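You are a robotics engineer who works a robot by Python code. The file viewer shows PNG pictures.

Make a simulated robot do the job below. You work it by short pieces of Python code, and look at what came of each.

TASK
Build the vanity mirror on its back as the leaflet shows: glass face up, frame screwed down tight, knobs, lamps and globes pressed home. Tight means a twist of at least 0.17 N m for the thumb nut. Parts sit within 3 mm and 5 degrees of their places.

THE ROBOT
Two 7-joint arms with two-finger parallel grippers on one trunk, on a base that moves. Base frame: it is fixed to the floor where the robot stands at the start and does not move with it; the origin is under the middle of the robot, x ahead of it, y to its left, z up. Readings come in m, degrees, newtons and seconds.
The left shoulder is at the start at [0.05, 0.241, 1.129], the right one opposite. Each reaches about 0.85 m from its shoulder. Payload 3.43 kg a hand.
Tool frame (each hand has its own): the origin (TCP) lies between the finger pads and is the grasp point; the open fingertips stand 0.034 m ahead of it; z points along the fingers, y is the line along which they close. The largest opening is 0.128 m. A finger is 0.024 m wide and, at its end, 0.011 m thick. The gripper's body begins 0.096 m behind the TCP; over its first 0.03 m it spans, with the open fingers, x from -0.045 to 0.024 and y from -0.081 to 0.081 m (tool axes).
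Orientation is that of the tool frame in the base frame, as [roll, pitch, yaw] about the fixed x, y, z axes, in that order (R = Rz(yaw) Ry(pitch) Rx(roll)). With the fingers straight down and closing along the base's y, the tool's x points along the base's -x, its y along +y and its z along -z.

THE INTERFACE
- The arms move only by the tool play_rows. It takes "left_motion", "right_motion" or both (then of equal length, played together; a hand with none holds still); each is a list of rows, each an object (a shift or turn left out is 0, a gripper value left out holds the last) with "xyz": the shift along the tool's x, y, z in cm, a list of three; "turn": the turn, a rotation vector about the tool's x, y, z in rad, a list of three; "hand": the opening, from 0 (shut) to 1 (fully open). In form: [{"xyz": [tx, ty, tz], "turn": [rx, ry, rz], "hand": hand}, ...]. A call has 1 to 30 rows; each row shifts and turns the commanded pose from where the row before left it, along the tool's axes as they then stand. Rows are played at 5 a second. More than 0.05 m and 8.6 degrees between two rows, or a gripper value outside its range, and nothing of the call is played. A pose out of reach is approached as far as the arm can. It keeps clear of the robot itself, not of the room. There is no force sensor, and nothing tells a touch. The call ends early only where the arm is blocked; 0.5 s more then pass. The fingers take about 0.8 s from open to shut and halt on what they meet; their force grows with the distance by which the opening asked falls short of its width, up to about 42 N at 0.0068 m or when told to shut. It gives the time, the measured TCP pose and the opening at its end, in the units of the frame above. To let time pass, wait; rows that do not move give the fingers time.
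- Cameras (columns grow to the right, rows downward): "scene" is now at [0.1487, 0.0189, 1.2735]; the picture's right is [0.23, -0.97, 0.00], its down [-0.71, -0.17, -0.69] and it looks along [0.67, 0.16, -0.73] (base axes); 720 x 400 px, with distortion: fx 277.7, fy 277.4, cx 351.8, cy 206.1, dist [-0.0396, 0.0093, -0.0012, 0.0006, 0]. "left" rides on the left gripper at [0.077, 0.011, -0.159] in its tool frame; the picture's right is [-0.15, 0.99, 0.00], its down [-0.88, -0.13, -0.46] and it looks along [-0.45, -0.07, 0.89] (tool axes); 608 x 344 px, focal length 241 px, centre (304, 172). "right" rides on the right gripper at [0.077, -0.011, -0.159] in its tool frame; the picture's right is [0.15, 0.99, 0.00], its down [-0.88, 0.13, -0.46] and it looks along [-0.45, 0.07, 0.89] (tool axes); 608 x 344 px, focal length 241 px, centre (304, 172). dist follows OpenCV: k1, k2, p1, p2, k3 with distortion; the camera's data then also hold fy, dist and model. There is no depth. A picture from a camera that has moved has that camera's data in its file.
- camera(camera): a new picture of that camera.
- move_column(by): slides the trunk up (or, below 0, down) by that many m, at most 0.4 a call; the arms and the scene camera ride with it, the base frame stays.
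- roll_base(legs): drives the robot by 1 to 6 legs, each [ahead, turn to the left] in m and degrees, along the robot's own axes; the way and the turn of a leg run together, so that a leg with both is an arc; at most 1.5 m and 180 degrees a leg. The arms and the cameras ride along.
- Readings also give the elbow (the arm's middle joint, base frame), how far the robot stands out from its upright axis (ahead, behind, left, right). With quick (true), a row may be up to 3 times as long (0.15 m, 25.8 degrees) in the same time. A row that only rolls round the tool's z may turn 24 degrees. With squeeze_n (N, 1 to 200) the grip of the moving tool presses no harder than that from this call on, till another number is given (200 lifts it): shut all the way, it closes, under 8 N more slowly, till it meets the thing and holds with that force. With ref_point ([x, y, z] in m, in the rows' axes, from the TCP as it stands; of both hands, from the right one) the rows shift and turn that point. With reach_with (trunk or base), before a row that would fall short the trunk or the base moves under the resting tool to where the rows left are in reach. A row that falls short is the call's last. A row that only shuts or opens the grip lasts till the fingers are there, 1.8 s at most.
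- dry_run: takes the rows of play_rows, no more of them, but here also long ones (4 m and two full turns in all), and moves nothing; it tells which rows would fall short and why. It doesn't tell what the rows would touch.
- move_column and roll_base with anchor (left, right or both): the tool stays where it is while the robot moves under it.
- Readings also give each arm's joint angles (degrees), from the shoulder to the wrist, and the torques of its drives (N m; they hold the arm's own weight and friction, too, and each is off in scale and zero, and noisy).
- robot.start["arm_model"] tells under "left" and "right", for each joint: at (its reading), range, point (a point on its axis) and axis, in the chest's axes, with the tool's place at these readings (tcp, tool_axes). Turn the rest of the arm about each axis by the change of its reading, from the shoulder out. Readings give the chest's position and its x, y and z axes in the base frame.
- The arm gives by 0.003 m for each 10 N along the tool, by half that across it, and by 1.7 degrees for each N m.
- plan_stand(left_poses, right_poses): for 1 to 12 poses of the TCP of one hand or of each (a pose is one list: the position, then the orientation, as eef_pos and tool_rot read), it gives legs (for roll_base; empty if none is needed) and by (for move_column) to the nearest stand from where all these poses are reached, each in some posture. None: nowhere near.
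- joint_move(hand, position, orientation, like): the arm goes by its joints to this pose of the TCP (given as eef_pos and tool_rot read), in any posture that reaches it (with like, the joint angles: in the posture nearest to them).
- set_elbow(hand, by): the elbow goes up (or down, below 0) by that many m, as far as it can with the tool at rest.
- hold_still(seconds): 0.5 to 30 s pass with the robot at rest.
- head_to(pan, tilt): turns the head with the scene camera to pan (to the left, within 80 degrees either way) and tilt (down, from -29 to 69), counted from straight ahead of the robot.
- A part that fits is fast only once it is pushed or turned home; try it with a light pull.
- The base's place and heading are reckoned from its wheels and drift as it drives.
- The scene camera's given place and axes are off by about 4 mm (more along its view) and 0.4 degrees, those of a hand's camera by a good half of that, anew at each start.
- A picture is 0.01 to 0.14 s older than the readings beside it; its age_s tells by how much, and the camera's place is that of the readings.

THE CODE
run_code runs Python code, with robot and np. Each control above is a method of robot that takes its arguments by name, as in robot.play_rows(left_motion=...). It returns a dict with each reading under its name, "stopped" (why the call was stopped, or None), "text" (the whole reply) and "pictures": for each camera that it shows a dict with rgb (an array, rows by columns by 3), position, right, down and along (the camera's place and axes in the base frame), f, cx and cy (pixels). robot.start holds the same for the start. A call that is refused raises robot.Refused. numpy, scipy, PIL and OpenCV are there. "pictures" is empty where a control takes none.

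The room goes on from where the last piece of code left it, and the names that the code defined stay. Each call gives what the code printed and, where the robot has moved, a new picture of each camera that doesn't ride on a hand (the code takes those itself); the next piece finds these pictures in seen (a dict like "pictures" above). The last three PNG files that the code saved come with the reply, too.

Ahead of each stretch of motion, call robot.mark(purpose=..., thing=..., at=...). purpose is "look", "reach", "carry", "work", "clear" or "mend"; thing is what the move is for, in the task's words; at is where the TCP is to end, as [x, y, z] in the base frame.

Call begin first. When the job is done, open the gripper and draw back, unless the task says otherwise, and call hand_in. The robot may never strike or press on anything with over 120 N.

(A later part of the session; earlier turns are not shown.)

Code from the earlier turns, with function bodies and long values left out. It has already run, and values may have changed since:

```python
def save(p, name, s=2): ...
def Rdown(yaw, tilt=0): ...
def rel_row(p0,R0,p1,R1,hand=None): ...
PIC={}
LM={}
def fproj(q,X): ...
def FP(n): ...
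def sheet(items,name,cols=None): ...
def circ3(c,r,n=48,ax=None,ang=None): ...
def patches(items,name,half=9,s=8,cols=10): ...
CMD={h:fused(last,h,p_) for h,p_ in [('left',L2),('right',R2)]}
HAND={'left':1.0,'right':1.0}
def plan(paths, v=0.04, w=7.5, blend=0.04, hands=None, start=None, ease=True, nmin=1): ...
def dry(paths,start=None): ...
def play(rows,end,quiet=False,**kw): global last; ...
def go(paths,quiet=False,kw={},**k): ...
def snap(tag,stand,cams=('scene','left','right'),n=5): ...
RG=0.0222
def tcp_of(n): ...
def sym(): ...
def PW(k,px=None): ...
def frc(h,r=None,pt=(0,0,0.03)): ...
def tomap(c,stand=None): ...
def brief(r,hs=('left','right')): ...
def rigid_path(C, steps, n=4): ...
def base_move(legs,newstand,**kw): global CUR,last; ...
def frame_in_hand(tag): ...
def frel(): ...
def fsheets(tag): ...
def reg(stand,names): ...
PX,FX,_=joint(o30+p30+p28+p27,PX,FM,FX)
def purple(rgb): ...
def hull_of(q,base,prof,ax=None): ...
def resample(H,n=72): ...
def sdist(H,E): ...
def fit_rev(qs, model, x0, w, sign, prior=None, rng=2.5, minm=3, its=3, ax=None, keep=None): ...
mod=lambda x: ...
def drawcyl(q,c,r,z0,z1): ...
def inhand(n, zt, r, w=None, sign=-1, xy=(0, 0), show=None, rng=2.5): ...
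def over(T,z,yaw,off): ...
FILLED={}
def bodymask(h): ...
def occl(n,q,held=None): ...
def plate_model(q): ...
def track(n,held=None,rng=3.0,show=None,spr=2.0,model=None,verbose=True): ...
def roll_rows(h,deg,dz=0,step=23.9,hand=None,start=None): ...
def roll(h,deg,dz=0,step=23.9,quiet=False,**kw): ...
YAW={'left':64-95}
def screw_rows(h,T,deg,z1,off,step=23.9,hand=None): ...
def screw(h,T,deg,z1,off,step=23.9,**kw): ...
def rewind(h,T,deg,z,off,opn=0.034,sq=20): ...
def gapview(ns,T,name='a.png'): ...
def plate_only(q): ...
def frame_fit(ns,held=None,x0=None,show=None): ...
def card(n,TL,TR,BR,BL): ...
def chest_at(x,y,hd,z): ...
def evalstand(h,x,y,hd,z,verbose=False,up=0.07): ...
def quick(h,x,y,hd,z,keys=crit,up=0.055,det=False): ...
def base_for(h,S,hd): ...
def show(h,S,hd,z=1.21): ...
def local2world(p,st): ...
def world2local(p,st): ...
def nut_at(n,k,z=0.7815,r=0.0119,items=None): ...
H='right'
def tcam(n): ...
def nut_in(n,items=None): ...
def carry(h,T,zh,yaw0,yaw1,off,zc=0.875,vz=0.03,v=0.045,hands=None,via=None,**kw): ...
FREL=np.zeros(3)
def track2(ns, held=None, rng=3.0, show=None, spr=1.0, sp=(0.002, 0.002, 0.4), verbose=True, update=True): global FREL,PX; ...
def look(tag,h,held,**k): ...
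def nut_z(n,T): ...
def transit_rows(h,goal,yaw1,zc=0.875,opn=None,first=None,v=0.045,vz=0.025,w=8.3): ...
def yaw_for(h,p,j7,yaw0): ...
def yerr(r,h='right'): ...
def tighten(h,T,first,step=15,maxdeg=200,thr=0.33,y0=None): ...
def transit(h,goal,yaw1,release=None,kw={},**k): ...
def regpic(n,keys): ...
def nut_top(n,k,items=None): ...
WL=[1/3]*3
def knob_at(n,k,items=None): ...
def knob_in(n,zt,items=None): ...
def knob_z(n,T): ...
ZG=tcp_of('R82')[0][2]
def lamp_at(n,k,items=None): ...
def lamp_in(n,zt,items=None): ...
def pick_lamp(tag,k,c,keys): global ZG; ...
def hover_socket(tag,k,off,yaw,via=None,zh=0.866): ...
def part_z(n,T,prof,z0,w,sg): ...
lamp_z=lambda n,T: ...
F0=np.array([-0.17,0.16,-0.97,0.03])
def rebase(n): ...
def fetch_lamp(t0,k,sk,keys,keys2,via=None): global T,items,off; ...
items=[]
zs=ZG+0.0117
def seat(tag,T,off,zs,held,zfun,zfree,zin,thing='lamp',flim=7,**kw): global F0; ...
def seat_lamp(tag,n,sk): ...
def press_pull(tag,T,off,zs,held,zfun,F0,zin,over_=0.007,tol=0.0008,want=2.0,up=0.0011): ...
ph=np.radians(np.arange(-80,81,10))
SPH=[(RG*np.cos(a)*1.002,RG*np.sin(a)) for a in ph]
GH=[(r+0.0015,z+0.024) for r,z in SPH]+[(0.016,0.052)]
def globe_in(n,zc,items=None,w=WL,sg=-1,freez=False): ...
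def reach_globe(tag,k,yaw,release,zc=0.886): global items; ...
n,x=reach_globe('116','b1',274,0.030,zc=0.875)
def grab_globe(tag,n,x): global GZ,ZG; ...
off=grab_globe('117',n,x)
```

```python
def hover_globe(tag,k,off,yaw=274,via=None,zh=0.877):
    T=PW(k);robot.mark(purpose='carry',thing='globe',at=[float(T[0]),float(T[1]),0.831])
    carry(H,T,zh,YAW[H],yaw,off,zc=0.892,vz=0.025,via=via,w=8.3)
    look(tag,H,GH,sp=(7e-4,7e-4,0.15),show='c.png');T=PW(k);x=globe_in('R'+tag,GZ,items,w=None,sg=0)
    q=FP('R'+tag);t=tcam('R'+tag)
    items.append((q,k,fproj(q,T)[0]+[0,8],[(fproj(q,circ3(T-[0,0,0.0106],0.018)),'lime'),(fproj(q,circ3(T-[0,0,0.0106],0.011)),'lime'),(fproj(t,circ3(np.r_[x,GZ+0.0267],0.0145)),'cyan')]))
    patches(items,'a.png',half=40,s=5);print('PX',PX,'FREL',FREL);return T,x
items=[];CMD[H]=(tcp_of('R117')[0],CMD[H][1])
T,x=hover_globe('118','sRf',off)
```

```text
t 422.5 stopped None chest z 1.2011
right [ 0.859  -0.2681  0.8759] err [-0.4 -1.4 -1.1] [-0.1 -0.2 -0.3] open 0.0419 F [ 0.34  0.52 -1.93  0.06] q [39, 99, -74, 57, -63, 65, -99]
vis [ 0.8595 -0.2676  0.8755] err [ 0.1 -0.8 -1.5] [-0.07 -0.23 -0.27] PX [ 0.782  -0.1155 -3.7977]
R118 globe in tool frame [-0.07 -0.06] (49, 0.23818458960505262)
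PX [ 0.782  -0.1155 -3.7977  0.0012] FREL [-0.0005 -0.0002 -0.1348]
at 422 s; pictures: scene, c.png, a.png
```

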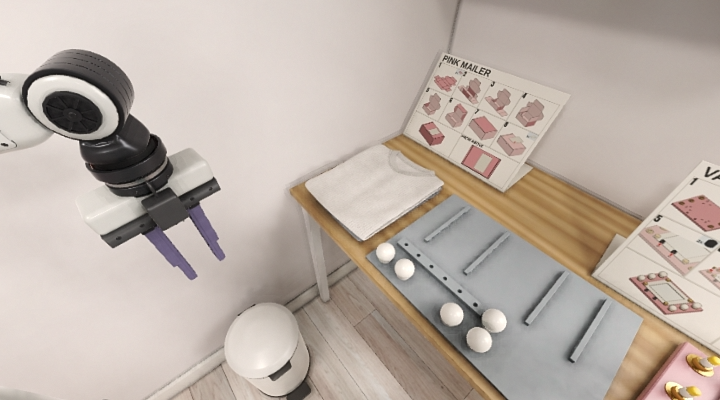

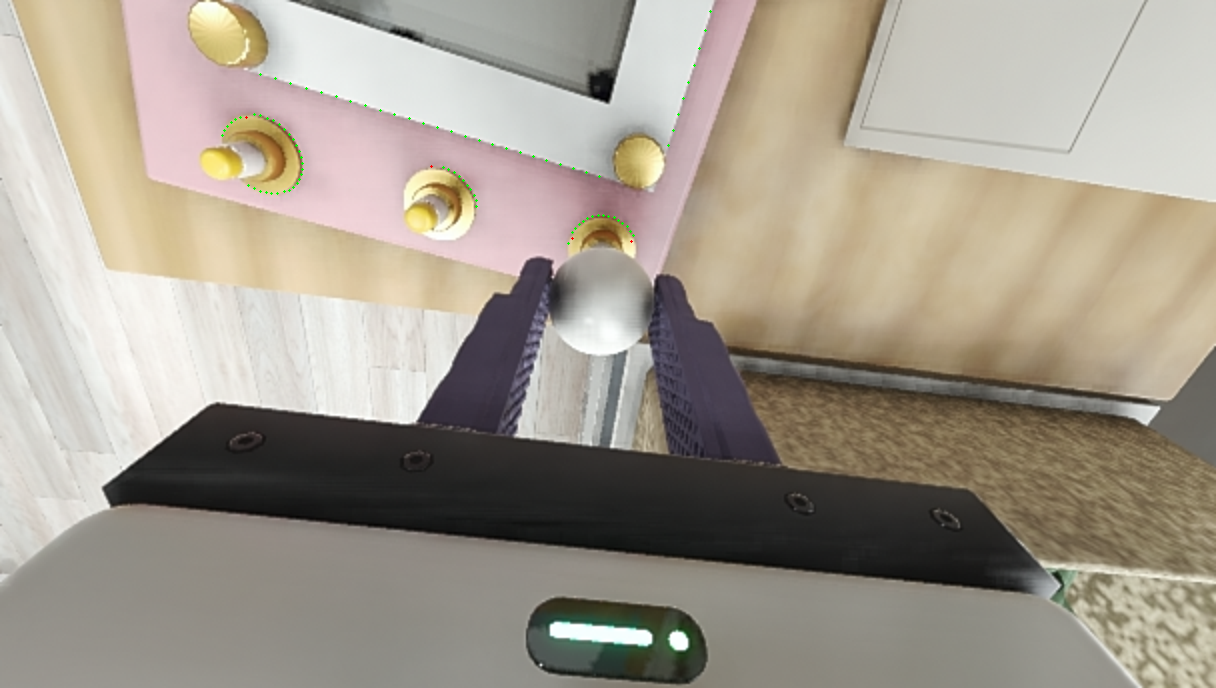

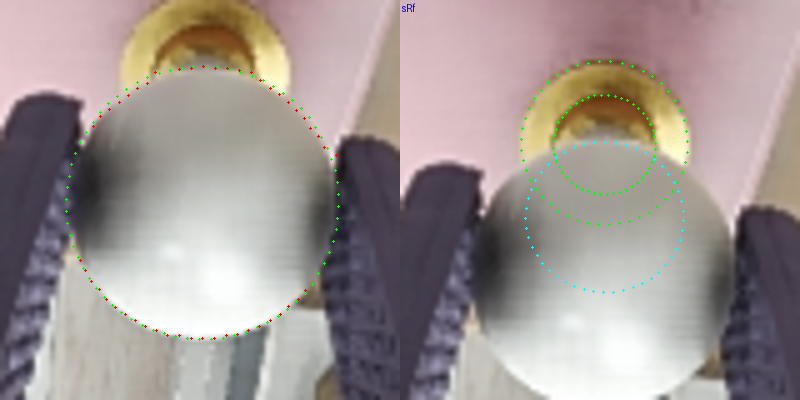

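```python
def globe_z(n,T):
    x,it,st=fit_rev([tcam(n)],lambda x:(x,SPH),[0,0,GZ],None,0,rng=3);p,R=tcp_of(n);c=p+R.apply(x)
    return 'in hand',(x*1e3).round(1).tolist(),'centre-T',((c-np.r_[T[:2],0.8087])*1e3).round(1).tolist()
def seat_globe(tag,n,sk,dz=0.0142,**kw):
    global zs
    rebase(n);zs=ZG+dz
    ok=seat(tag,PW(sk),off,zs,GH,globe_z,zs+0.016,zs+0.006,thing='globe',**kw);print('seated',ok)
    if ok: FILLED[sk]=[(r+0.001,z+0.8087) for r,z in SPH]+[(0.0148,0.782)]
    return ok
off=np.array([-0.0002,-0.0001,0])
seat_globe('119','R118','sRf',tol=0.001)
sheet([(PIC[n]['p'],(255,100,345,190),5) for n in ('R119a','R119b','R119c') if n in PIC],'a.png')
```

```text
vis [ 0.8591 -0.2653  0.8388] err [-0.   1.3  1.6] [ 0.07 -0.16  0.15] PX [ 0.7819 -0.1156 -3.7973]
 entry dF [-0.67  0.49  0.64 -0.07] above home mm 7.6 ('in hand', [-0.4, 0.0, 23.5], 'centre-T', [0.2, 1.1, 6.6]) chest 1.2011
vis [ 0.8591 -0.2672  0.8314] err [-0.1 -0.6  7.2] [ 0.14 -0.15  0.  ] PX [ 0.7819 -0.1156 -3.8008]
 press dF [  0.71  -0.57 -12.75  -0.08] above home mm 0.2 ('in hand', [-0.5, 0.0, 23.6], 'centre-T', [0.2, -0.8, -0.9])
vis [ 0.8591 -0.2672  0.8314] err [ 0.  -0.6 -1.1] [ 0.1  -0.07 -0.  ] PX [ 0.7819 -0.1157 -3.8015]
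 pull dF [-1.16  0.4   1.01 -0.02] rose mm 0.0 ('in hand', [-0.5, 0.0, 23.6], 'centre-T', [0.2, -0.9, -0.9]) open 0.0419
vis [ 0.8591 -0.2672  0.8314] err [ 0.  -0.7 -1.9] [ 0.09 -0.05 -0.01] PX [ 0.7819 -0.1157 -3.8001]
 pull dF [-0.89  0.55  2.5   0.  ] rose mm 0.0 ('in hand', [-0.5, 0.0, 23.6], 'centre-T', [0.2, -0.9, -0.9]) open 0.0419
seated True
at 426 s; pictures: scene, a.png
```

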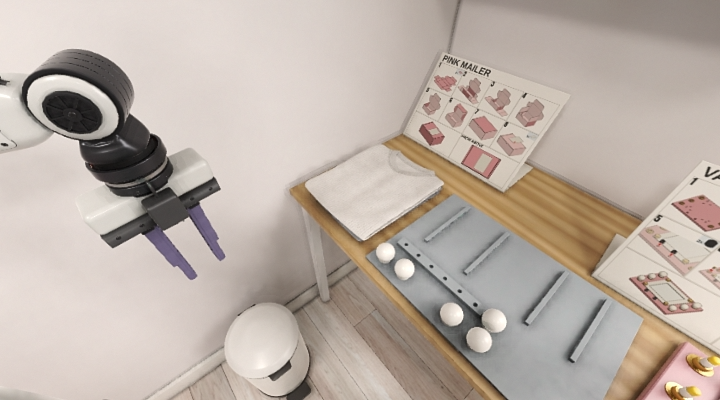

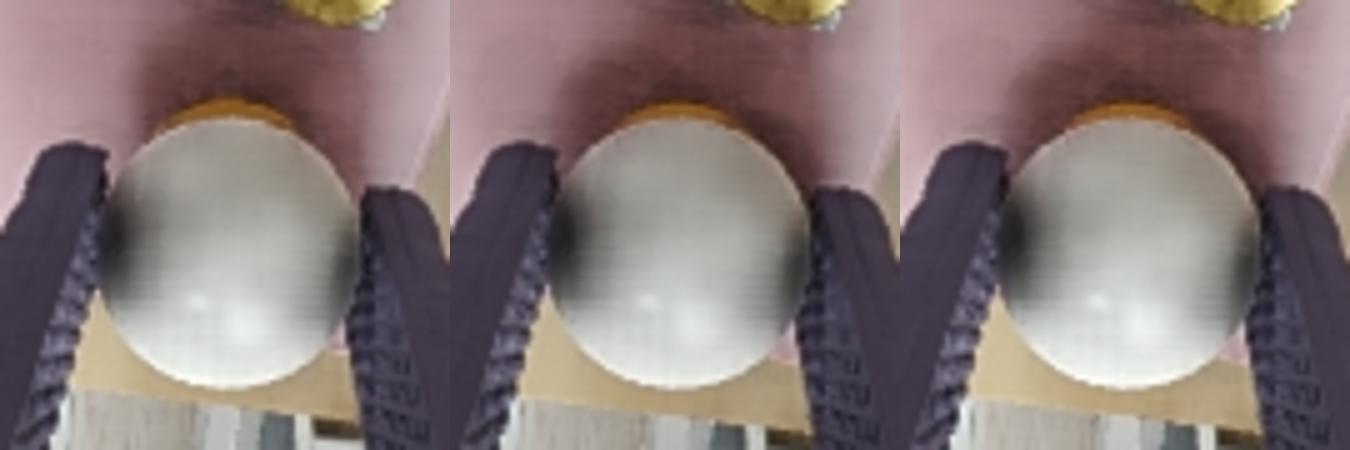

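```python
n,x=reach_globe('120','b2',210,0.056,zc=0.89)
patches(items,'a.png',half=40,s=6);save(PIC[n]['p'],'c.png',2)
```

```text
t 431.5 stopped None chest z 1.2019
right [0.6311 0.2938 0.8219] err [-1.1 -0.4  0.4] [ 0.2 -0.1  0.1] open 0.059 F [-0.15 -0.36  0.1   0.02] q [45, 41, -60, 106, -122, 96, 67]
R120 globe in tool frame [ 0.49 -0.04] (65, 0.11760233271945775)
R120 globe in tool frame [ 0.21 -0.03 27.86] (65, 0.09539056080848357)
z by readings 0.027057500663724587
at 432 s; pictures: scene, a.png, c.png
```

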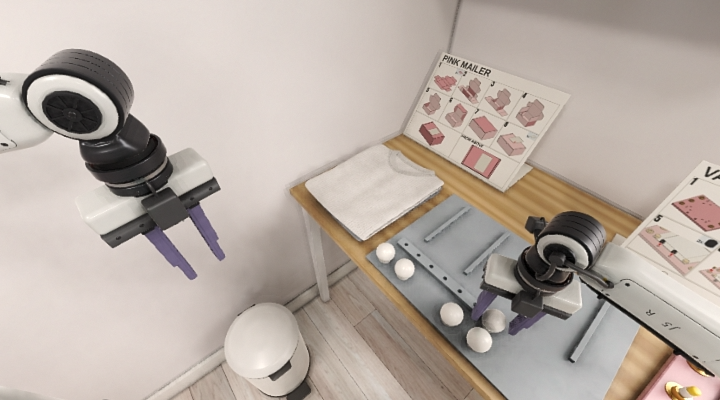

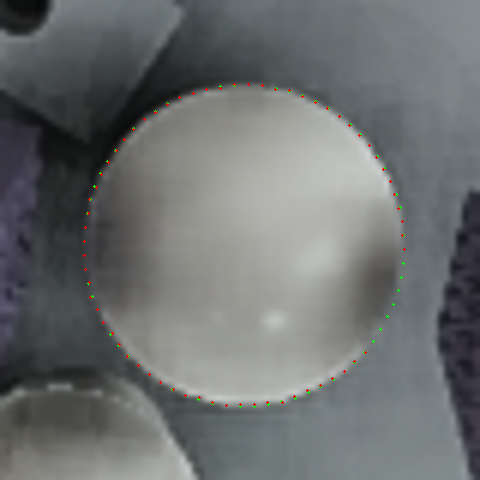

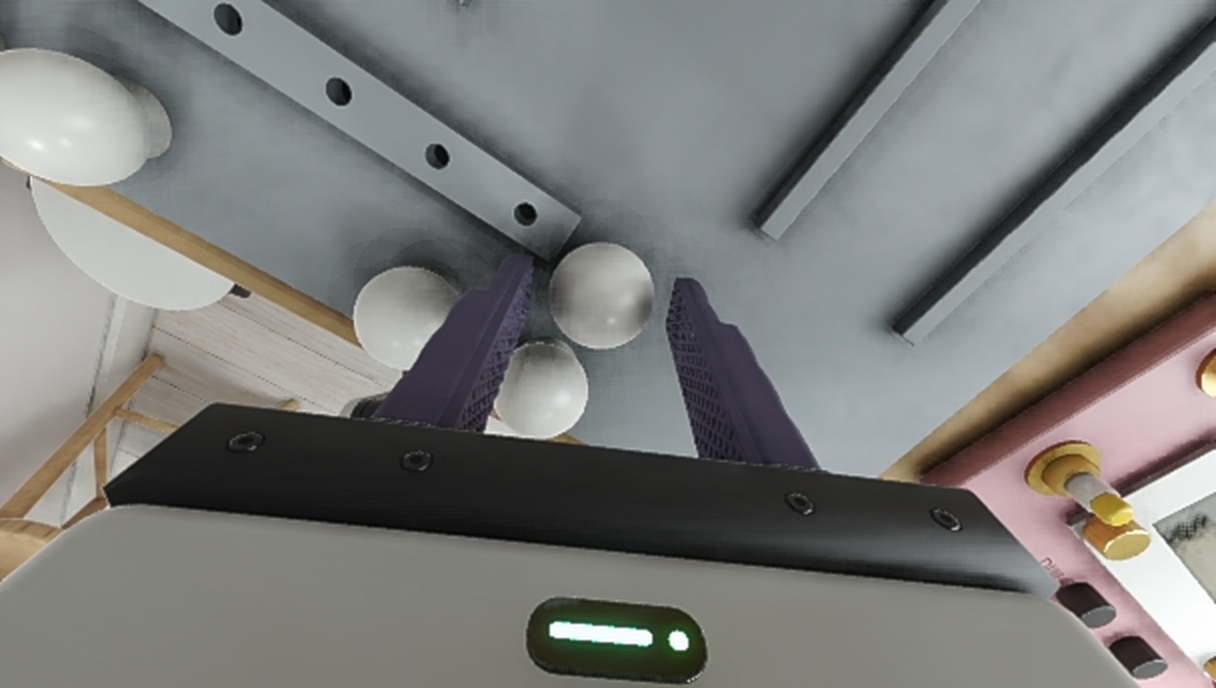

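```python
def grab_globe(tag,n,x,zt=0.0228):
    global ZG,GZ,off
    rebase(n);p,R=CMD[H];zc=p[2]-0.7945
    p1=p+R.apply([x[0],x[1]+0.0001,zc-zt]);mid=(p+p1)/2
    rows=[rel_row(p,R,mid,R,0.056/0.128),rel_row(mid,R,p1,R,0.052/0.128),{'xyz':[0,0,0],'hand':0.048/0.128},{'xyz':[0,0,0],'hand':0.044/0.128},{'hand':0.0}]
    r=play({H:rows},{H:(p1,R)},squeeze_n=200);assert 0.039<r['right_opening']<0.047
    n='R'+tag;snap(tag,6,cams=('right',));ZG=tcp_of(n)[0][2];GZ=ZG-0.7945
    o=globe_in(n,GZ,items);x3=globe_in(n,GZ,None,freez=True);print('ZG',ZG);off=np.r_[(o+x3[:2])/2,0];CMD[H]=(tcp_of(n)[0],CMD[H][1])
    assert np.abs(off).max()<0.002
grab_globe('121',n,x,zt=0.024);items=[]
T,x=hover_globe('122','sRm',off)
def placed_globe(n,sk):
    W=PW(sk);x,it,st=fit_rev([FP(n)],lambda x:(x,SPH),np.r_[W[:2],0.8082],None,0,rng=3,prior=[0.002,0.002,0.002]);return ((x-np.r_[W[:2],0.8087])*1e3).round(1),st
print(placed_globe('R122','sRf'))
```

```text
t 433.4 stopped None chest z 1.2019
right [0.6328 0.2933 0.8182] err [ 1.  -0.2 -0.3] [ 0.1 -0.   0.1] open 0.0423 F [-0.04 -0.31  0.54  0.06] q [45, 41, -61, 106, -122, 95, 66]
R121 globe in tool frame [ 0.24 -0.07] (50, 0.1445166246797231)
R121 globe in tool frame [-0.03 -0.05 24.62] (50, 0.14027981228533098)
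ZG 0.8184091553503026
t 437.5 stopped None chest z 1.2
right [ 0.7728 -0.2619  0.8766] err [ 0.4 -0.6 -0.4] [-0.  -0.  -0.1] open 0.0411 F [ 0.36  0.53 -1.45  0.06] q [45, 115, -88, 84, -64, 54, -92]
vis [ 0.7722 -0.2614  0.8764] err [-0.2 -0.1 -0.6] [-0.07  0.02  0.09] PX [ 0.7821 -0.1158 -3.8158]
R122 globe in tool frame [0.3  0.09] (46, 0.43754567008553535)
PX [ 0.7821 -0.1158 -3.8158  0.0012] FREL [-0.0004 -0.0005 -0.234 ]
(array([ 0.7, -1.1, -1.3]), (70, 0.2005787938220404))
at 437 s; pictures: scene, c.png, a.png
```

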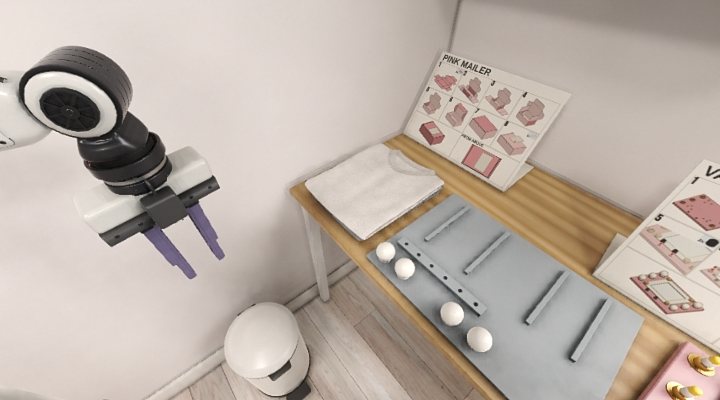

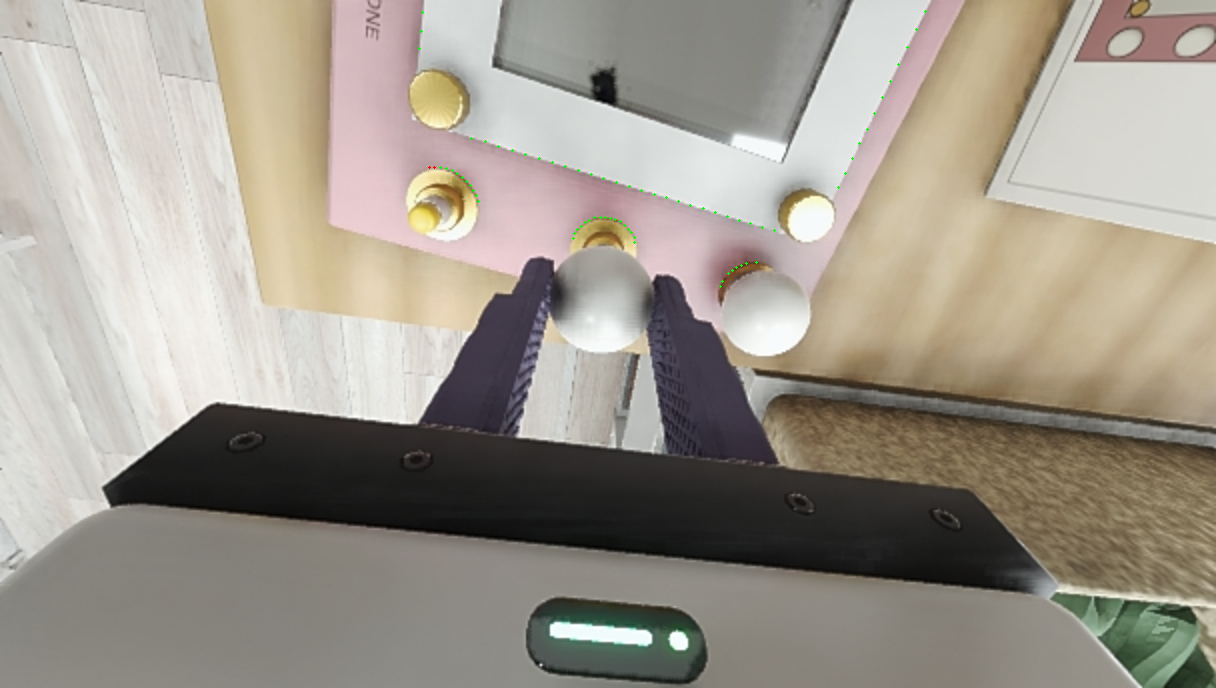

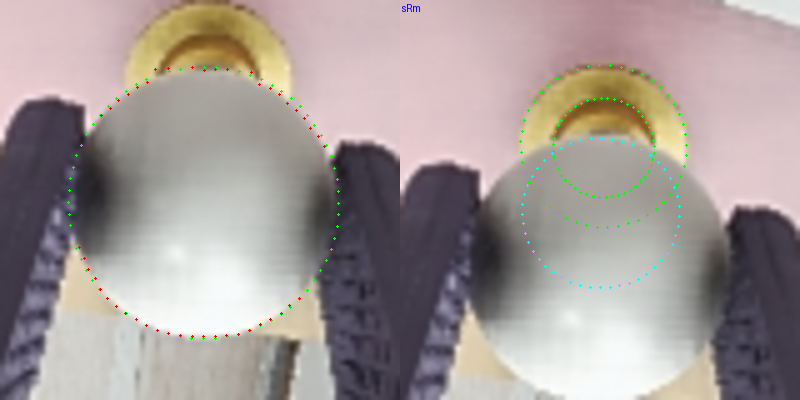

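```python
def seat(tag,T,off,zs,held,zfun,zfree,zin,thing='lamp',flim=7,**kw):
    global F0
    y=YAW[H];F0=frc(H)[0];robot.mark(purpose='work',thing=thing,at=[float(T[0]),float(T[1]),float(zs)])
    go({H:[over(T,zfree,y,off),over(T,zin,y,off)]},v=[0.012,0.005],blend=0.004,quiet=True)
    p,R=look(tag+'a',H,held,sp=(3e-4,3e-4,0.05));dF=frc(H)[0]-F0;print(' entry dF',dF,'above home mm',round((p[2]-zs)*1e3,1),zfun('R'+tag+'a',T))
    if dF[2]<-flim or p[2]-zin>0.003: print('NOT ENTERED');return False
    e=p-CMD[H][0]+dF[:3]/3000;CMD[H]=(CMD[H][0]+0.6*e,CMD[H][1])
    return press_pull(tag,T,off,zs,held,zfun,F0,zin,**kw)
def fetch_globe(t0,k,sk,via=None):
    global items
    n,x=reach_globe(str(t0),k,274,0.056,zc=0.89);assert np.abs(x).max()<0.005
    grab_globe(str(t0+1),n,x);hover_globe(str(t0+2),sk,off,via=via)
if seat_globe('123','R122','sRm',tol=0.0012,up=0.0016):
    fetch_globe(124,'b3','sRn',via=(0.66,0.03));print(placed_globe('R126','sRm'),placed_globe('R126','sRf'))
```

```text
vis [ 0.7721 -0.2606  0.8394] err [-0.4  0.8  0.8] [-0.13 -0.05  0.08] PX [ 0.7821 -0.1159 -3.8183]
 entry dF [ 0.03  0.23 -1.38 -0.07] above home mm 6.8 ('in hand', [-0.2, 0.1, 25.3], 'centre-T', [-0.2, 0.5, 5.4])
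vis [ 0.7721 -0.2618  0.8332] err [-0.4 -0.4  7.6] [-0.16 -0.06  0.05] PX [ 0.782  -0.116  -3.8217]
 press dF [  2.25   0.31 -14.18  -0.03] above home mm 0.6 ('in hand', [-0.2, 0.0, 25.4], 'centre-T', [-0.2, -0.8, -0.9])
vis [ 0.7722 -0.2617  0.8331] err [-0.3 -0.3 -1.7] [-0.17  0.07  0.11] PX [ 0.7819 -0.116  -3.8243]
 pull dF [ 0.16  1.74  5.82 -0.02] rose mm -0.1 ('in hand', [-0.2, 0.0, 25.4], 'centre-T', [-0.2, -0.7, -1.0]) open 0.0411
seated True
t 445.9 stopped None chest z 1.1992
right [0.5776 0.2874 0.8224] err [-0.8 -0.2  0.9] [-0.   0.2  0.1] open 0.0601 F [ 0.18  0.13 -0.32  0.  ] q [48, 41, -69, 115, -121, 95, 14]
R124 globe in tool frame [0.34 0.4 ] (56, 0.14087590666521763)
R124 globe in tool frame [ 0.1   0.5  28.37] (57, 0.11810970097093769)
z by readings 0.02770907326001748
t 447.8 stopped None chest z 1.1992
right [0.5789 0.2877 0.8182] err [0.  0.2 0.9] [0.  0.1 0.1] open 0.0408 F [ 0.09  0.09 -0.2   0.03] q [48, 41, -69, 114, -121, 94, 14]
R125 globe in tool frame [ 0.16 -0.09] (46, 0.09644946208706895)
R125 globe in tool frame [ 0.   -0.08 23.21] (46, 0.1163036529665409)
ZG 0.8172920718735084
t 451.7 stopped None chest z 1.199
right [ 0.6851 -0.2555  0.8772] err [-0.5  0.3  0.2] [-0.1 -0.   0. ] open 0.0408 F [ 0.36 -0.03 -1.76  0.01] q [48, 128, -97, 103, -69, 47, -87]
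vis [ 0.6851 -0.2558  0.8766] err [-0.4 -0.  -0.4] [-0.09 -0.05  0.02] PX [ 0.7816 -0.1159 -3.8398]
R126 globe in tool frame [0.16 0.11] (46, 0.30849376049316546)
PX [ 0.7816 -0.1159 -3.8398  0.0012] FREL [-0.0009 -0.0003 -0.1408]
(array([ 0.8, -1.1, -1.6]), (72, 0.26347706983319735)) (array([ 1.1, -0.9, -1. ]), (70, 0.17089634980904603))
at 452 s; pictures: scene, c.png, a.png
```

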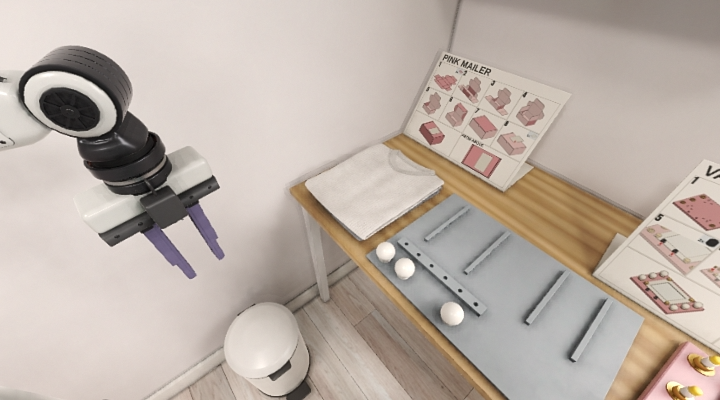

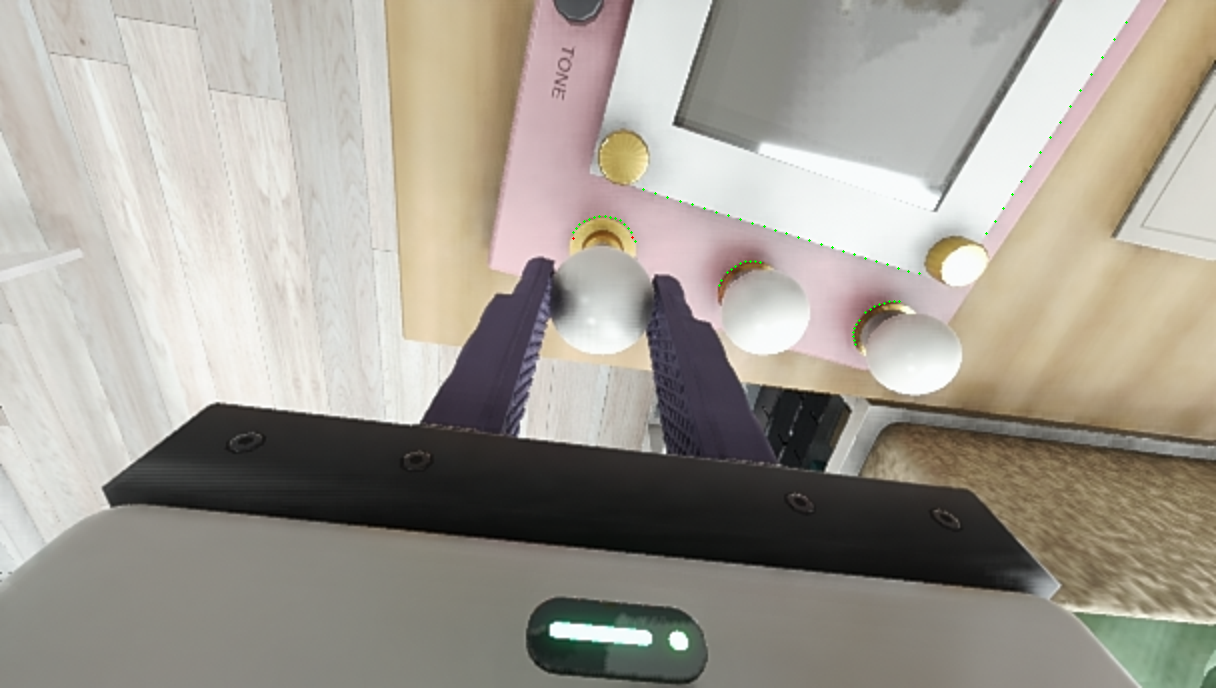

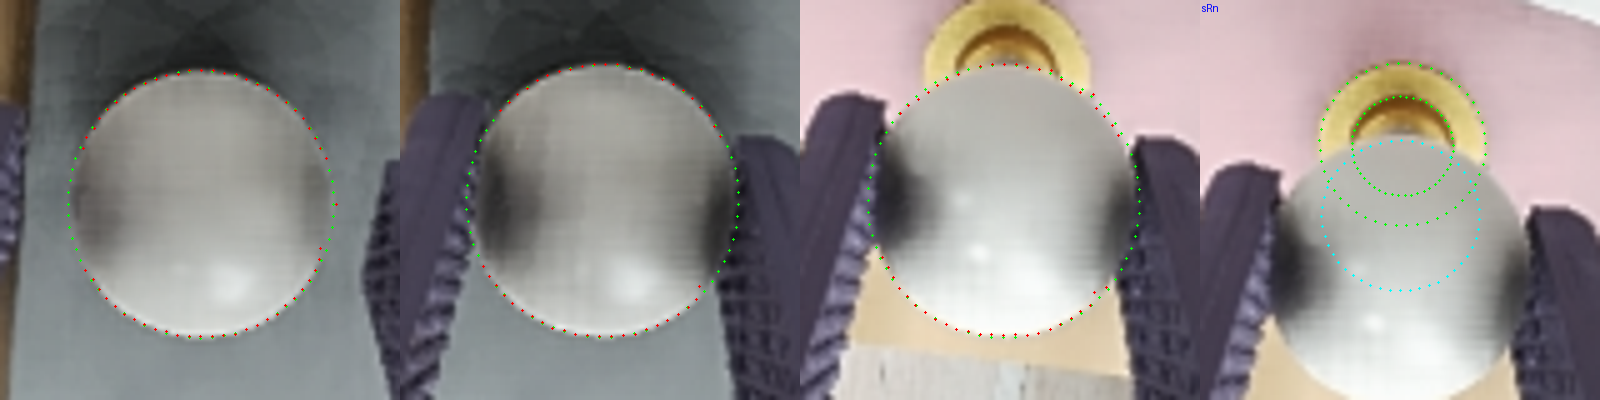

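```python
if seat_globe('127','R126','sRn',tol=0.0012,up=0.0011):
    fetch_globe(128,'b4','sLf')
```

```text
vis [ 0.685  -0.2555  0.8371] err [-0.2  0.1 -0.4] [-0.04  0.02  0.08] PX [ 0.7817 -0.1159 -3.8348]
 entry dF [-0.05  0.12  0.15 -0.02] above home mm 5.6 ('in hand', [-0.1, 0.1, 23.7], 'centre-T', [-0.1, -0.2, 4.7])
vis [ 0.6853 -0.256   0.8316] err [ 0.1 -0.5  7.1] [-0.07  0.15  0.13] PX [ 0.7818 -0.1159 -3.8257]
 press dF [  1.61   0.32 -15.18   0.  ] above home mm 0.1 ('in hand', [-0.1, 0.1, 23.6], 'centre-T', [0.2, -0.7, -0.8])
vis [ 0.6853 -0.256   0.8316] err [ 0.1 -0.4 -1.1] [-0.04  0.11  0.09] PX [ 0.7819 -0.116  -3.8204]
 pull dF [-0.68  0.54  4.65  0.  ] rose mm 0.0 ('in hand', [-0.2, 0.1, 23.8], 'centre-T', [0.2, -0.7, -0.9]) open 0.0408
seated True
t 460.6 stopped None chest z 1.1997
right [0.5731 0.3514 0.8219] err [-0.5  0.1  0.4] [ 0.  -0.2  0.1] open 0.0595 F [ 0.25 -0.19 -0.7  -0.  ] q [54, 30, -72, 103, -120, 95, 14]
R128 globe in tool frame [-0.33  0.26] (61, 0.09261876833481364)
R128 globe in tool frame [-0.51  0.27 28.4 ] (61, 0.10008151224145606)
z by readings 0.027902217470132773
t 462.5 stopped None chest z 1.1997
right [0.5732 0.3517 0.8159] err [-0.7  0.3 -1.4] [ 0.  -0.1  0.1] open 0.0406 F [ 0.11 -0.04 -0.16  0.03] q [54, 30, -72, 103, -121, 94, 14]
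R129 globe in tool frame [ 0.67 -0.12] (47, 0.23836302924353236)
R129 globe in tool frame [ 0.07 -0.05 23.08] (46, 0.1030542953787107)
ZG 0.8158161842507097
t 466.0 stopped None chest z 1.1997
right [0.8781 0.0228 0.877 ] err [-0.3 -0.6  0. ] [-0.1 -0.3  0.2] open 0.0406 F [ 0.14  0.35 -1.47 -0.02] q [50, 77, -56, 79, -97, 83, -52]
vis [0.8785 0.0233 0.8763] err [ 0.1 -0.  -0.7] [-0.11 -0.25  0.18] PX [ 0.7824 -0.1158 -3.7552]
R130 globe in tool frame [0.76 0.28] (47, 0.5765698804665597)
PX [ 0.7824 -0.1158 -3.7552  0.0012] FREL [-0.0009 -0.0002 -0.1533]
at 466 s; pictures: scene, c.png, a.png
```

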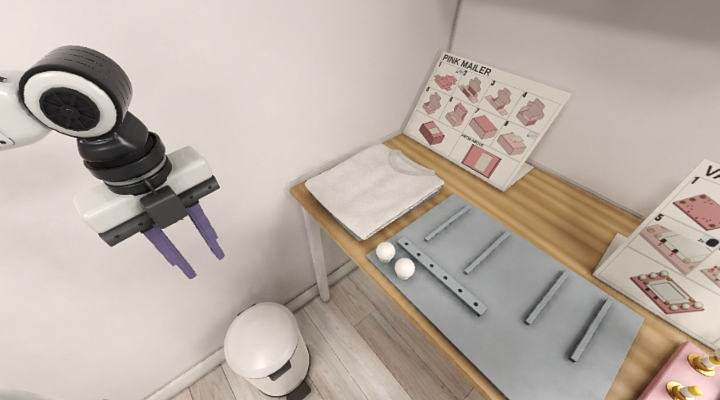

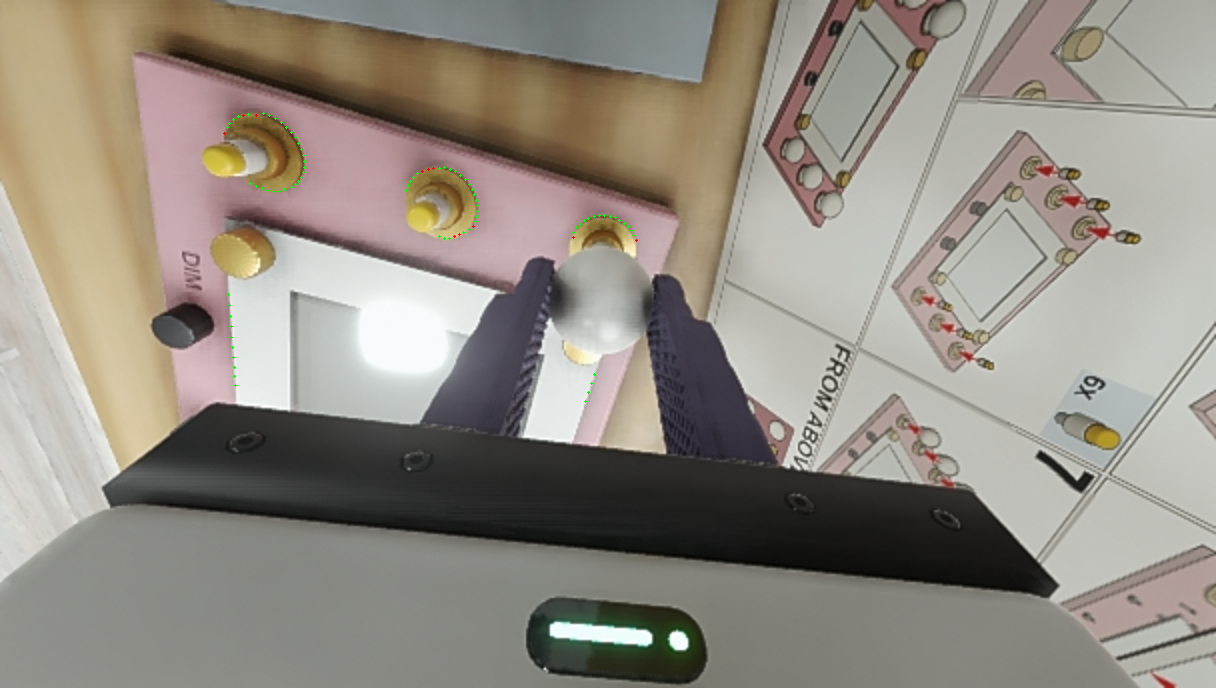

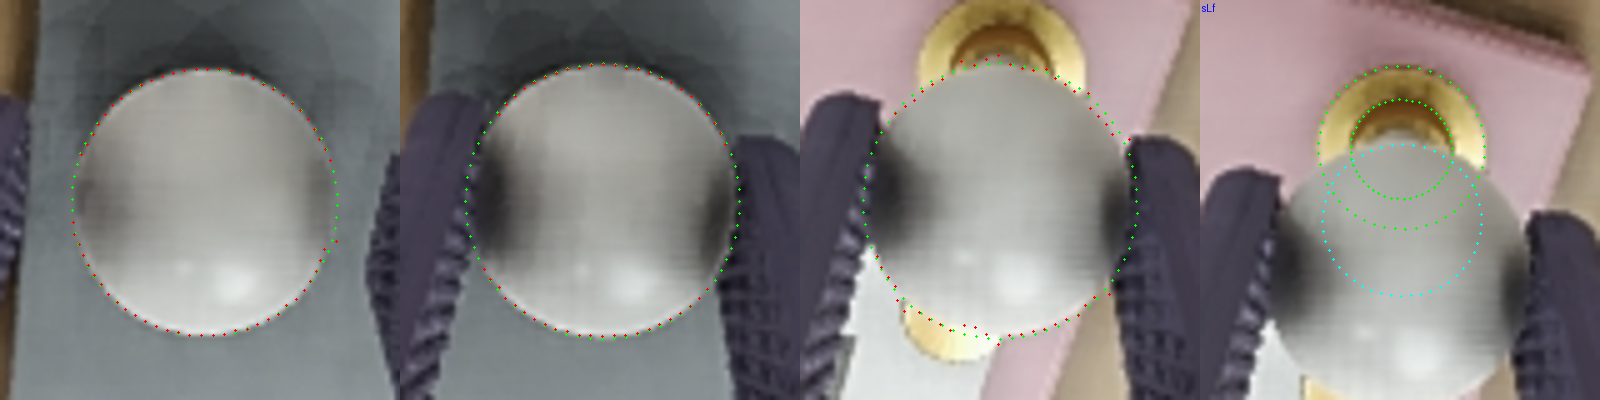

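```python
ZG=0.8165;GZ=ZG-0.7945;off=np.array([0.0003,-0.0001,0])
if seat_globe('131','R130','sLf',tol=0.0012,up=0.0016):
    fetch_globe(132,'b5','sLm');print(placed_globe('R134','sLf'))
```

```text
vis [0.8792 0.0236 0.8374] err [ 0.5 -0.1  0.7] [ 0.2   0.19 -0.31] PX [ 0.7823 -0.1158 -3.7487]
 entry dF [-0.65  0.12  1.73  0.1 ] above home mm 6.7 ('in hand', [-0.0, -0.1, 23.3], 'centre-T', [0.4, -0.4, 5.4])
vis [0.879  0.0232 0.8313] err [ 0.2 -0.6  7.6] [ 0.09 -0.07 -0.24] PX [ 0.7823 -0.1158 -3.7463]
 press dF [  2.39   0.8  -12.67   0.05] above home mm 0.6 ('in hand', [0.1, -0.1, 22.9], 'centre-T', [0.3, -0.7, -0.3])
vis [0.879  0.0233 0.8314] err [ 0.2 -0.5 -1.5] [ 0.04 -0.03 -0.16] PX [ 0.7824 -0.1158 -3.7439]
 pull dF [-1.21 -0.46  5.54 -0.01] rose mm 0.1 ('in hand', [0.1, -0.1, 22.9], 'centre-T', [0.3, -0.6, -0.2]) open 0.0406
seated True
t 475.0 stopped None chest z 1.2005
right [0.5666 0.4839 0.8229] err [0.4 0.3 1.4] [ 0.  -0.1 -0.3] open 0.0598 F [ 0.44  0.16 -0.39 -0.03] q [62, 7, -74, 70, -120, 92, 7]
R132 globe in tool frame [ 1.02 -0.46] (62, 0.2446844430451405)
R132 globe in tool frame [ 0.41 -0.35 29.95] (62, 0.10638128407131588)
z by readings 0.02828911087907915
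t 477.0 stopped None chest z 1.2005
right [0.5665 0.4854 0.8184] err [0.7 0.6 1.1] [ 0.  -0.1 -0.1] open 0.0416 F [ 0.15 -0.16  0.09  0.01] q [62, 7, -74, 70, -120, 91, 7]
R133 globe in tool frame [-0.43 -0.02] (48, 0.11966219179538944)
R133 globe in tool frame [-0.69 -0.   25.2 ] (48, 0.10565661093386458)
ZG 0.8190240353380498
t 480.6 stopped None chest z 1.2004
right [0.7906 0.0292 0.8754] err [-1.3 -1.1 -1.6] [-0.   0.1 -0.2] open 0.0416 F [ 0.41  0.1  -2.2   0.06] q [43, 89, -59, 103, -94, 75, -38]
vis [0.7904 0.0286 0.8748] err [-1.5 -1.7 -2.2] [ 0.04  0.13 -0.11] PX [ 0.7823 -0.1155 -3.7933]
R134 globe in tool frame [-0.29 -0.3 ] (49, 0.5010836510228995)
PX [ 0.7823 -0.1155 -3.7933  0.0012] FREL [-0.0007 -0.0002 -0.1653]
(array([ 0.2, -0.7, -0.8]), (72, 0.17629400552830182))
at 481 s; pictures: scene, c.png, a.png
```

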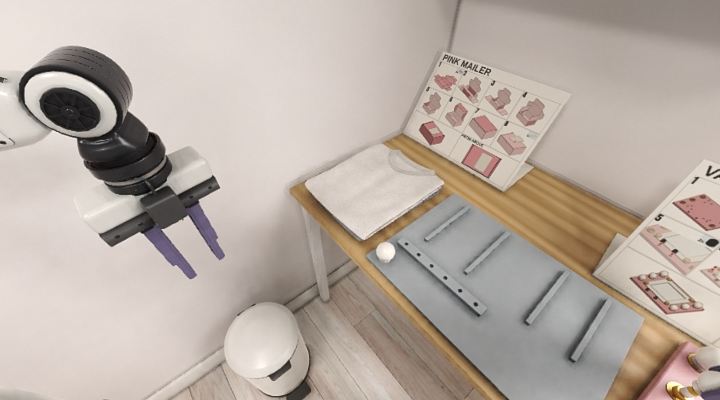

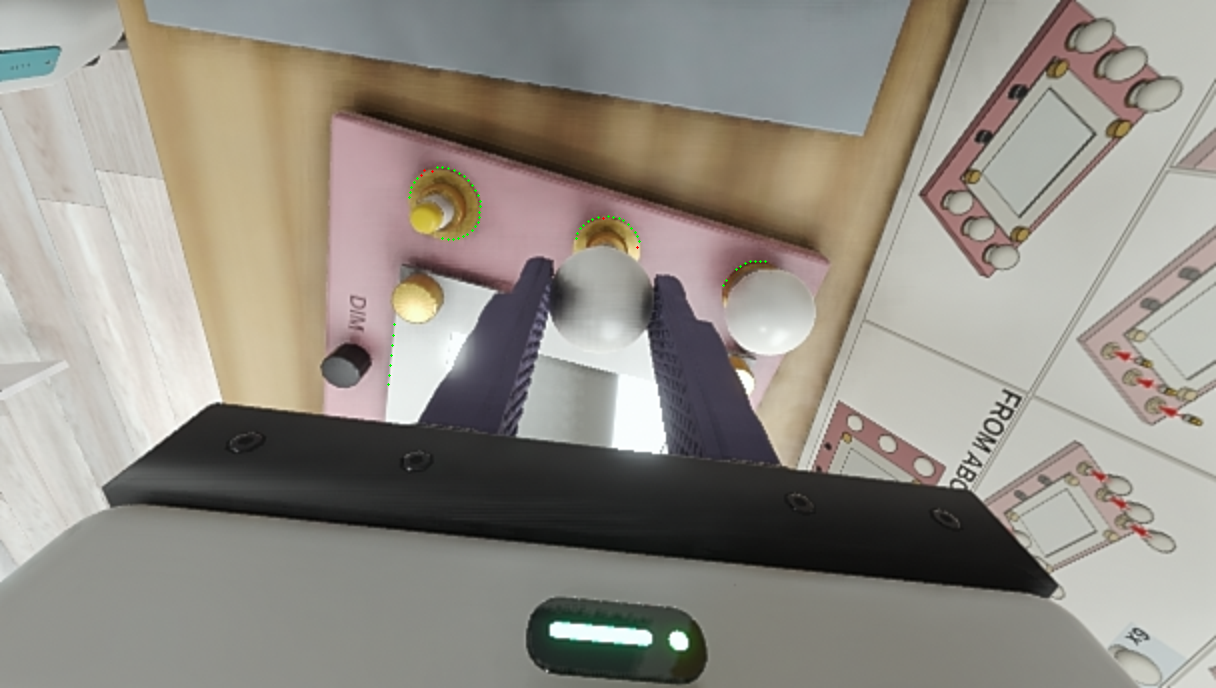

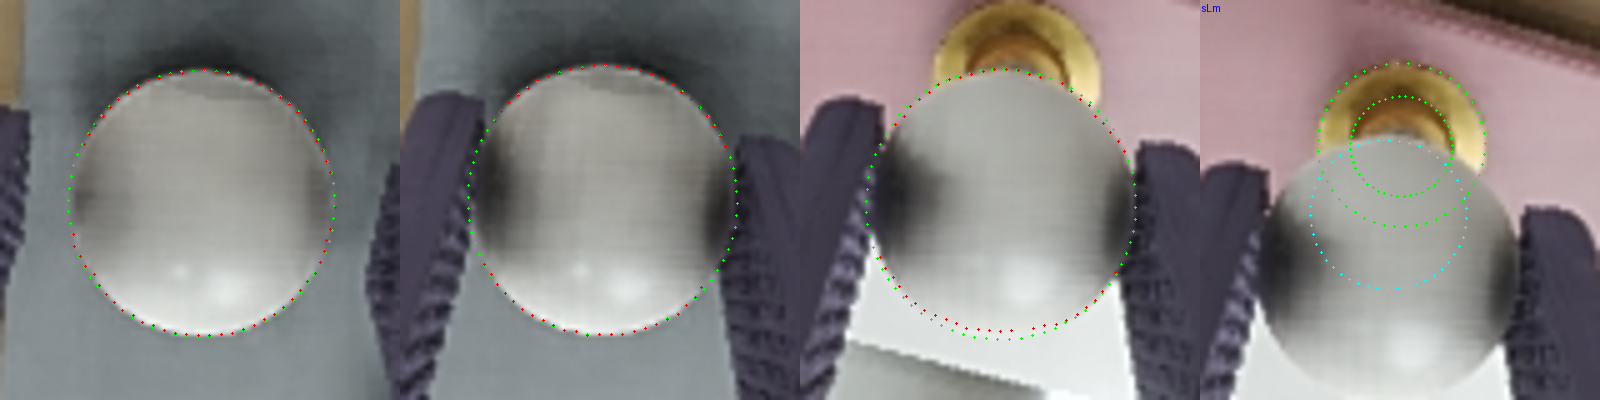

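```python
if seat_globe('135','R134','sLm',tol=0.0012,up=0.0012):
    fetch_globe(136,'b6','sLn');print(placed_globe('R138','sLm'),placed_globe('R138','sLf'))
```

```text
vis [0.7923 0.0312 0.8397] err [0.4 0.7 0.5] [ 0.02  0.1  -0.11] PX [ 0.7823 -0.1154 -3.8052]
 entry dF [-0.18  0.41  0.26 -0.04] above home mm 6.5 ('in hand', [-0.8, -0.0, 25.5], 'centre-T', [0.4, 0.5, 5.5])
vis [0.7918 0.0304 0.8338] err [-0.1 -0.2  7.6] [ 0.05 -0.11 -0.14] PX [ 0.7821 -0.1154 -3.8024]
 press dF [  3.64   2.76 -14.4   -0.05] above home mm 0.6 ('in hand', [-0.7, 0.0, 25.3], 'centre-T', [0.0, -0.3, -0.2])
vis [0.7917 0.0305 0.8339] err [-0.2 -0.  -1.2] [ 0.05 -0.11 -0.08] PX [ 0.782  -0.1153 -3.8   ]
 pull dF [-0.14  1.24  4.91  0.02] rose mm 0.0 ('in hand', [-0.7, 0.0, 25.2], 'centre-T', [-0.1, -0.1, -0.1]) open 0.0416
seated True
t 489.1 stopped None chest z 1.2025
right [0.5585 0.5436 0.8234] err [-0.8  1.1  1.9] [ 0.1  0.2 -0.2] open 0.0599 F [ 0.29 -0.11 -0.15 -0.03] q [66, -7, -74, 48, -120, 87, 0]
R136 globe in tool frame [-0.44  1.23] (61, 0.20132532586636143)
R136 globe in tool frame [-1.    1.31 30.09] (61, 0.09998791778553737)
z by readings 0.02859790579987964
t 491.1 stopped None chest z 1.2025
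right [0.5599 0.5437 0.8175] err [0.6 0.3 0.2] [ 0.1  0.1 -0.1] open 0.0409 F [ 0.13 -0.11  0.03  0.02] q [66, -7, -74, 46, -120, 86, -1]
R137 globe in tool frame [-0.59 -0.08] (46, 0.1262293665259166)
R137 globe in tool frame [-1.01 -0.03 23.53] (46, 0.08729487512625306)
ZG 0.8169362173210636
t 495.0 stopped None chest z 1.2007
right [0.705  0.0346 0.8755] err [ 0.1 -2.1 -1.5] [ 0.1  0.2 -0.2] open 0.0409 F [ 0.16  0.16 -0.46 -0.02] q [40, 97, -62, 122, -97, 69, -24]
vis [0.7056 0.0353 0.8766] err [ 0.7 -1.4 -0.4] [ 0.1   0.24 -0.11] PX [ 0.7821 -0.1155 -3.8592]
R138 globe in tool frame [-0.54 -0.39] (50, 0.3098885661862801)
PX [ 0.7821 -0.1155 -3.8592  0.0012] FREL [-0.0009 -0.0002 -0.1386]
(array([ 0.7, -1.1, -1.4]), (72, 0.18088367934920857)) (array([ 1. , -0.5, -0.9]), (72, 0.17510415552923597))
at 495 s; pictures: scene, c.png, a.png
```

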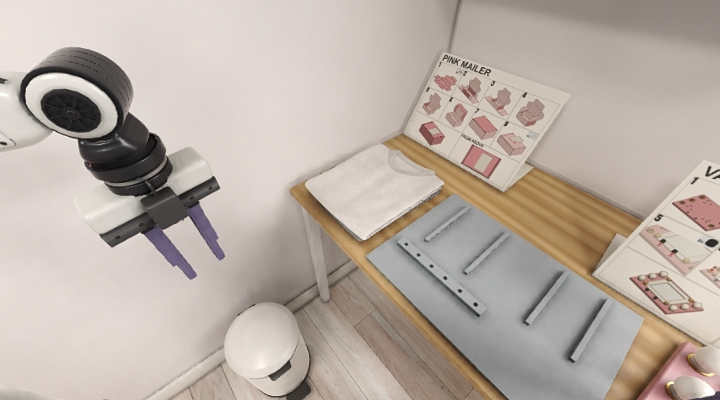

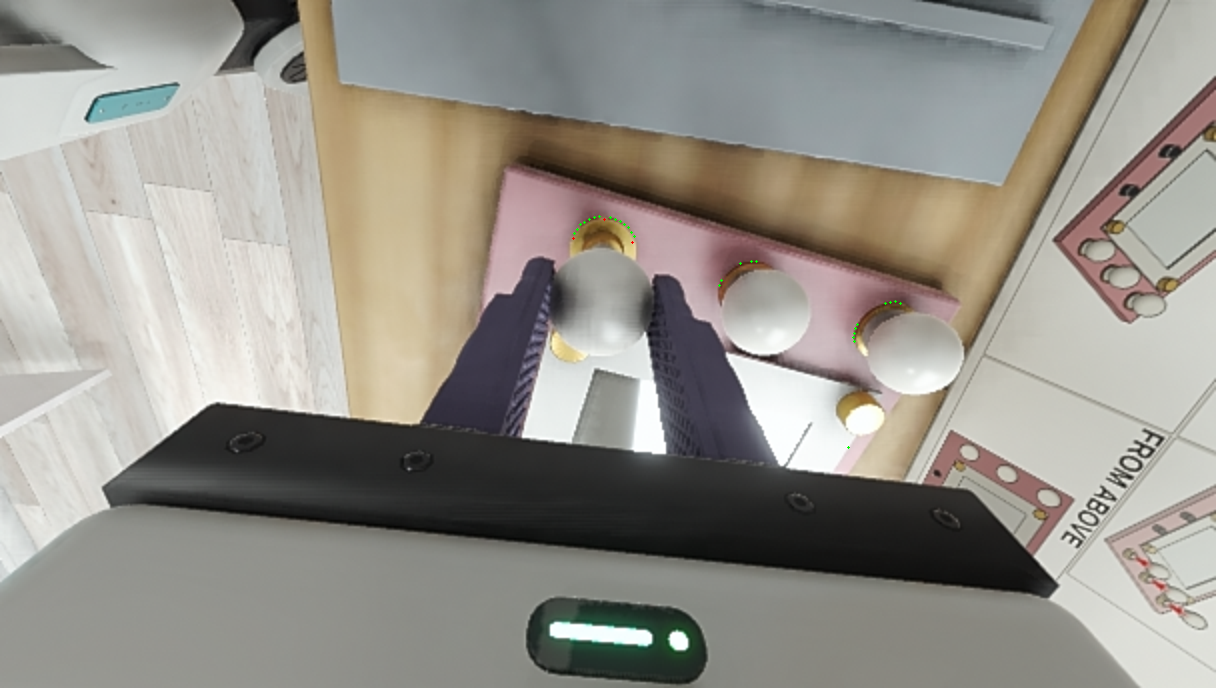

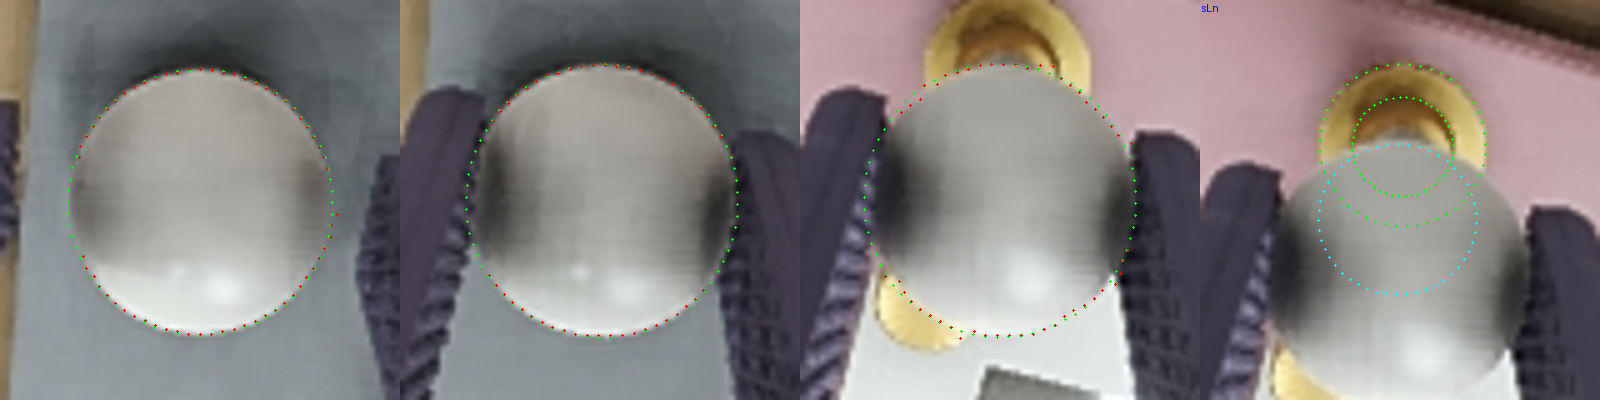

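```python
ok=seat_globe('139','R138','sLn',tol=0.0012,up=0.0012)
if ok:
    p0,R0=CMD[H];goal=np.array([0.76,-0.03,1.03])
    robot.mark(purpose='clear',thing='globe',at=goal.tolist())
    HAND[H]=0.056/0.128
    path=[(np.r_[p0[:2],0.90],Rdown(274)),(goal,Rdown(270))];print(dry({H:path}))
    rows,end,_=plan({H:path},v=[0.025,0.04],blend=0.025,hands={H:(1.0,1.05,2)})
    rows[H]=[{'hand':0.056/0.128}]+rows[H];play(rows,end);YAW[H]=270
    snap('140',6,cams=('right','scene'));save(PIC['R140']['p'],'c.png',2)
```

```text
vis [0.7051 0.0369 0.8372] err [-0.1  0.3  0. ] [-0.15  0.35 -0.14] PX [ 0.7821 -0.1156 -3.8599]
 entry dF [0.16 1.41 0.32 0.08] above home mm 6.0 ('in hand', [-0.9, -0.0, 23.4], 'centre-T', [-0.2, 0.1, 5.0])
vis [0.7056 0.0359 0.8313] err [ 0.3 -0.6  7.2] [-0.12  0.24 -0.14] PX [ 0.7822 -0.1156 -3.8647]
 press dF [  3.86   4.9  -19.83   0.07] above home mm 0.2 ('in hand', [-0.9, -0.1, 23.4], 'centre-T', [0.2, -0.8, -0.8])
vis [0.7056 0.0359 0.8313] err [ 0.4 -0.7 -1.2] [-0.09  0.31 -0.14] PX [ 0.7822 -0.1157 -3.8681]
 pull dF [1.25 2.46 0.43 0.03] rose mm 0.0 ('in hand', [-1.0, -0.1, 23.4], 'centre-T', [0.3, -0.9, -0.8]) open 0.0409
vis [0.7057 0.0358 0.8313] err [ 0.4 -0.7 -2. ] [-0.09  0.32 -0.13] PX [ 0.7822 -0.1157 -3.8709]
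 pull dF [0.72 1.97 3.66 0.01] rose mm 0.0 ('in hand', [-0.9, -0.1, 23.4], 'centre-T', [0.3, -0.9, -0.8]) open 0.0409
seated True
every row is in reach
t 501.9 stopped None chest z 1.1999
right [ 0.7605 -0.0295  1.0305] err [0.5 0.5 0.5] [0.3 0.  0.1] open 0.1276 F [-0.17  0.34 -0.96  0.03] q [49, 108, -46, 111, -78, 90, -41]
at 502 s; pictures: scene, c.png
```

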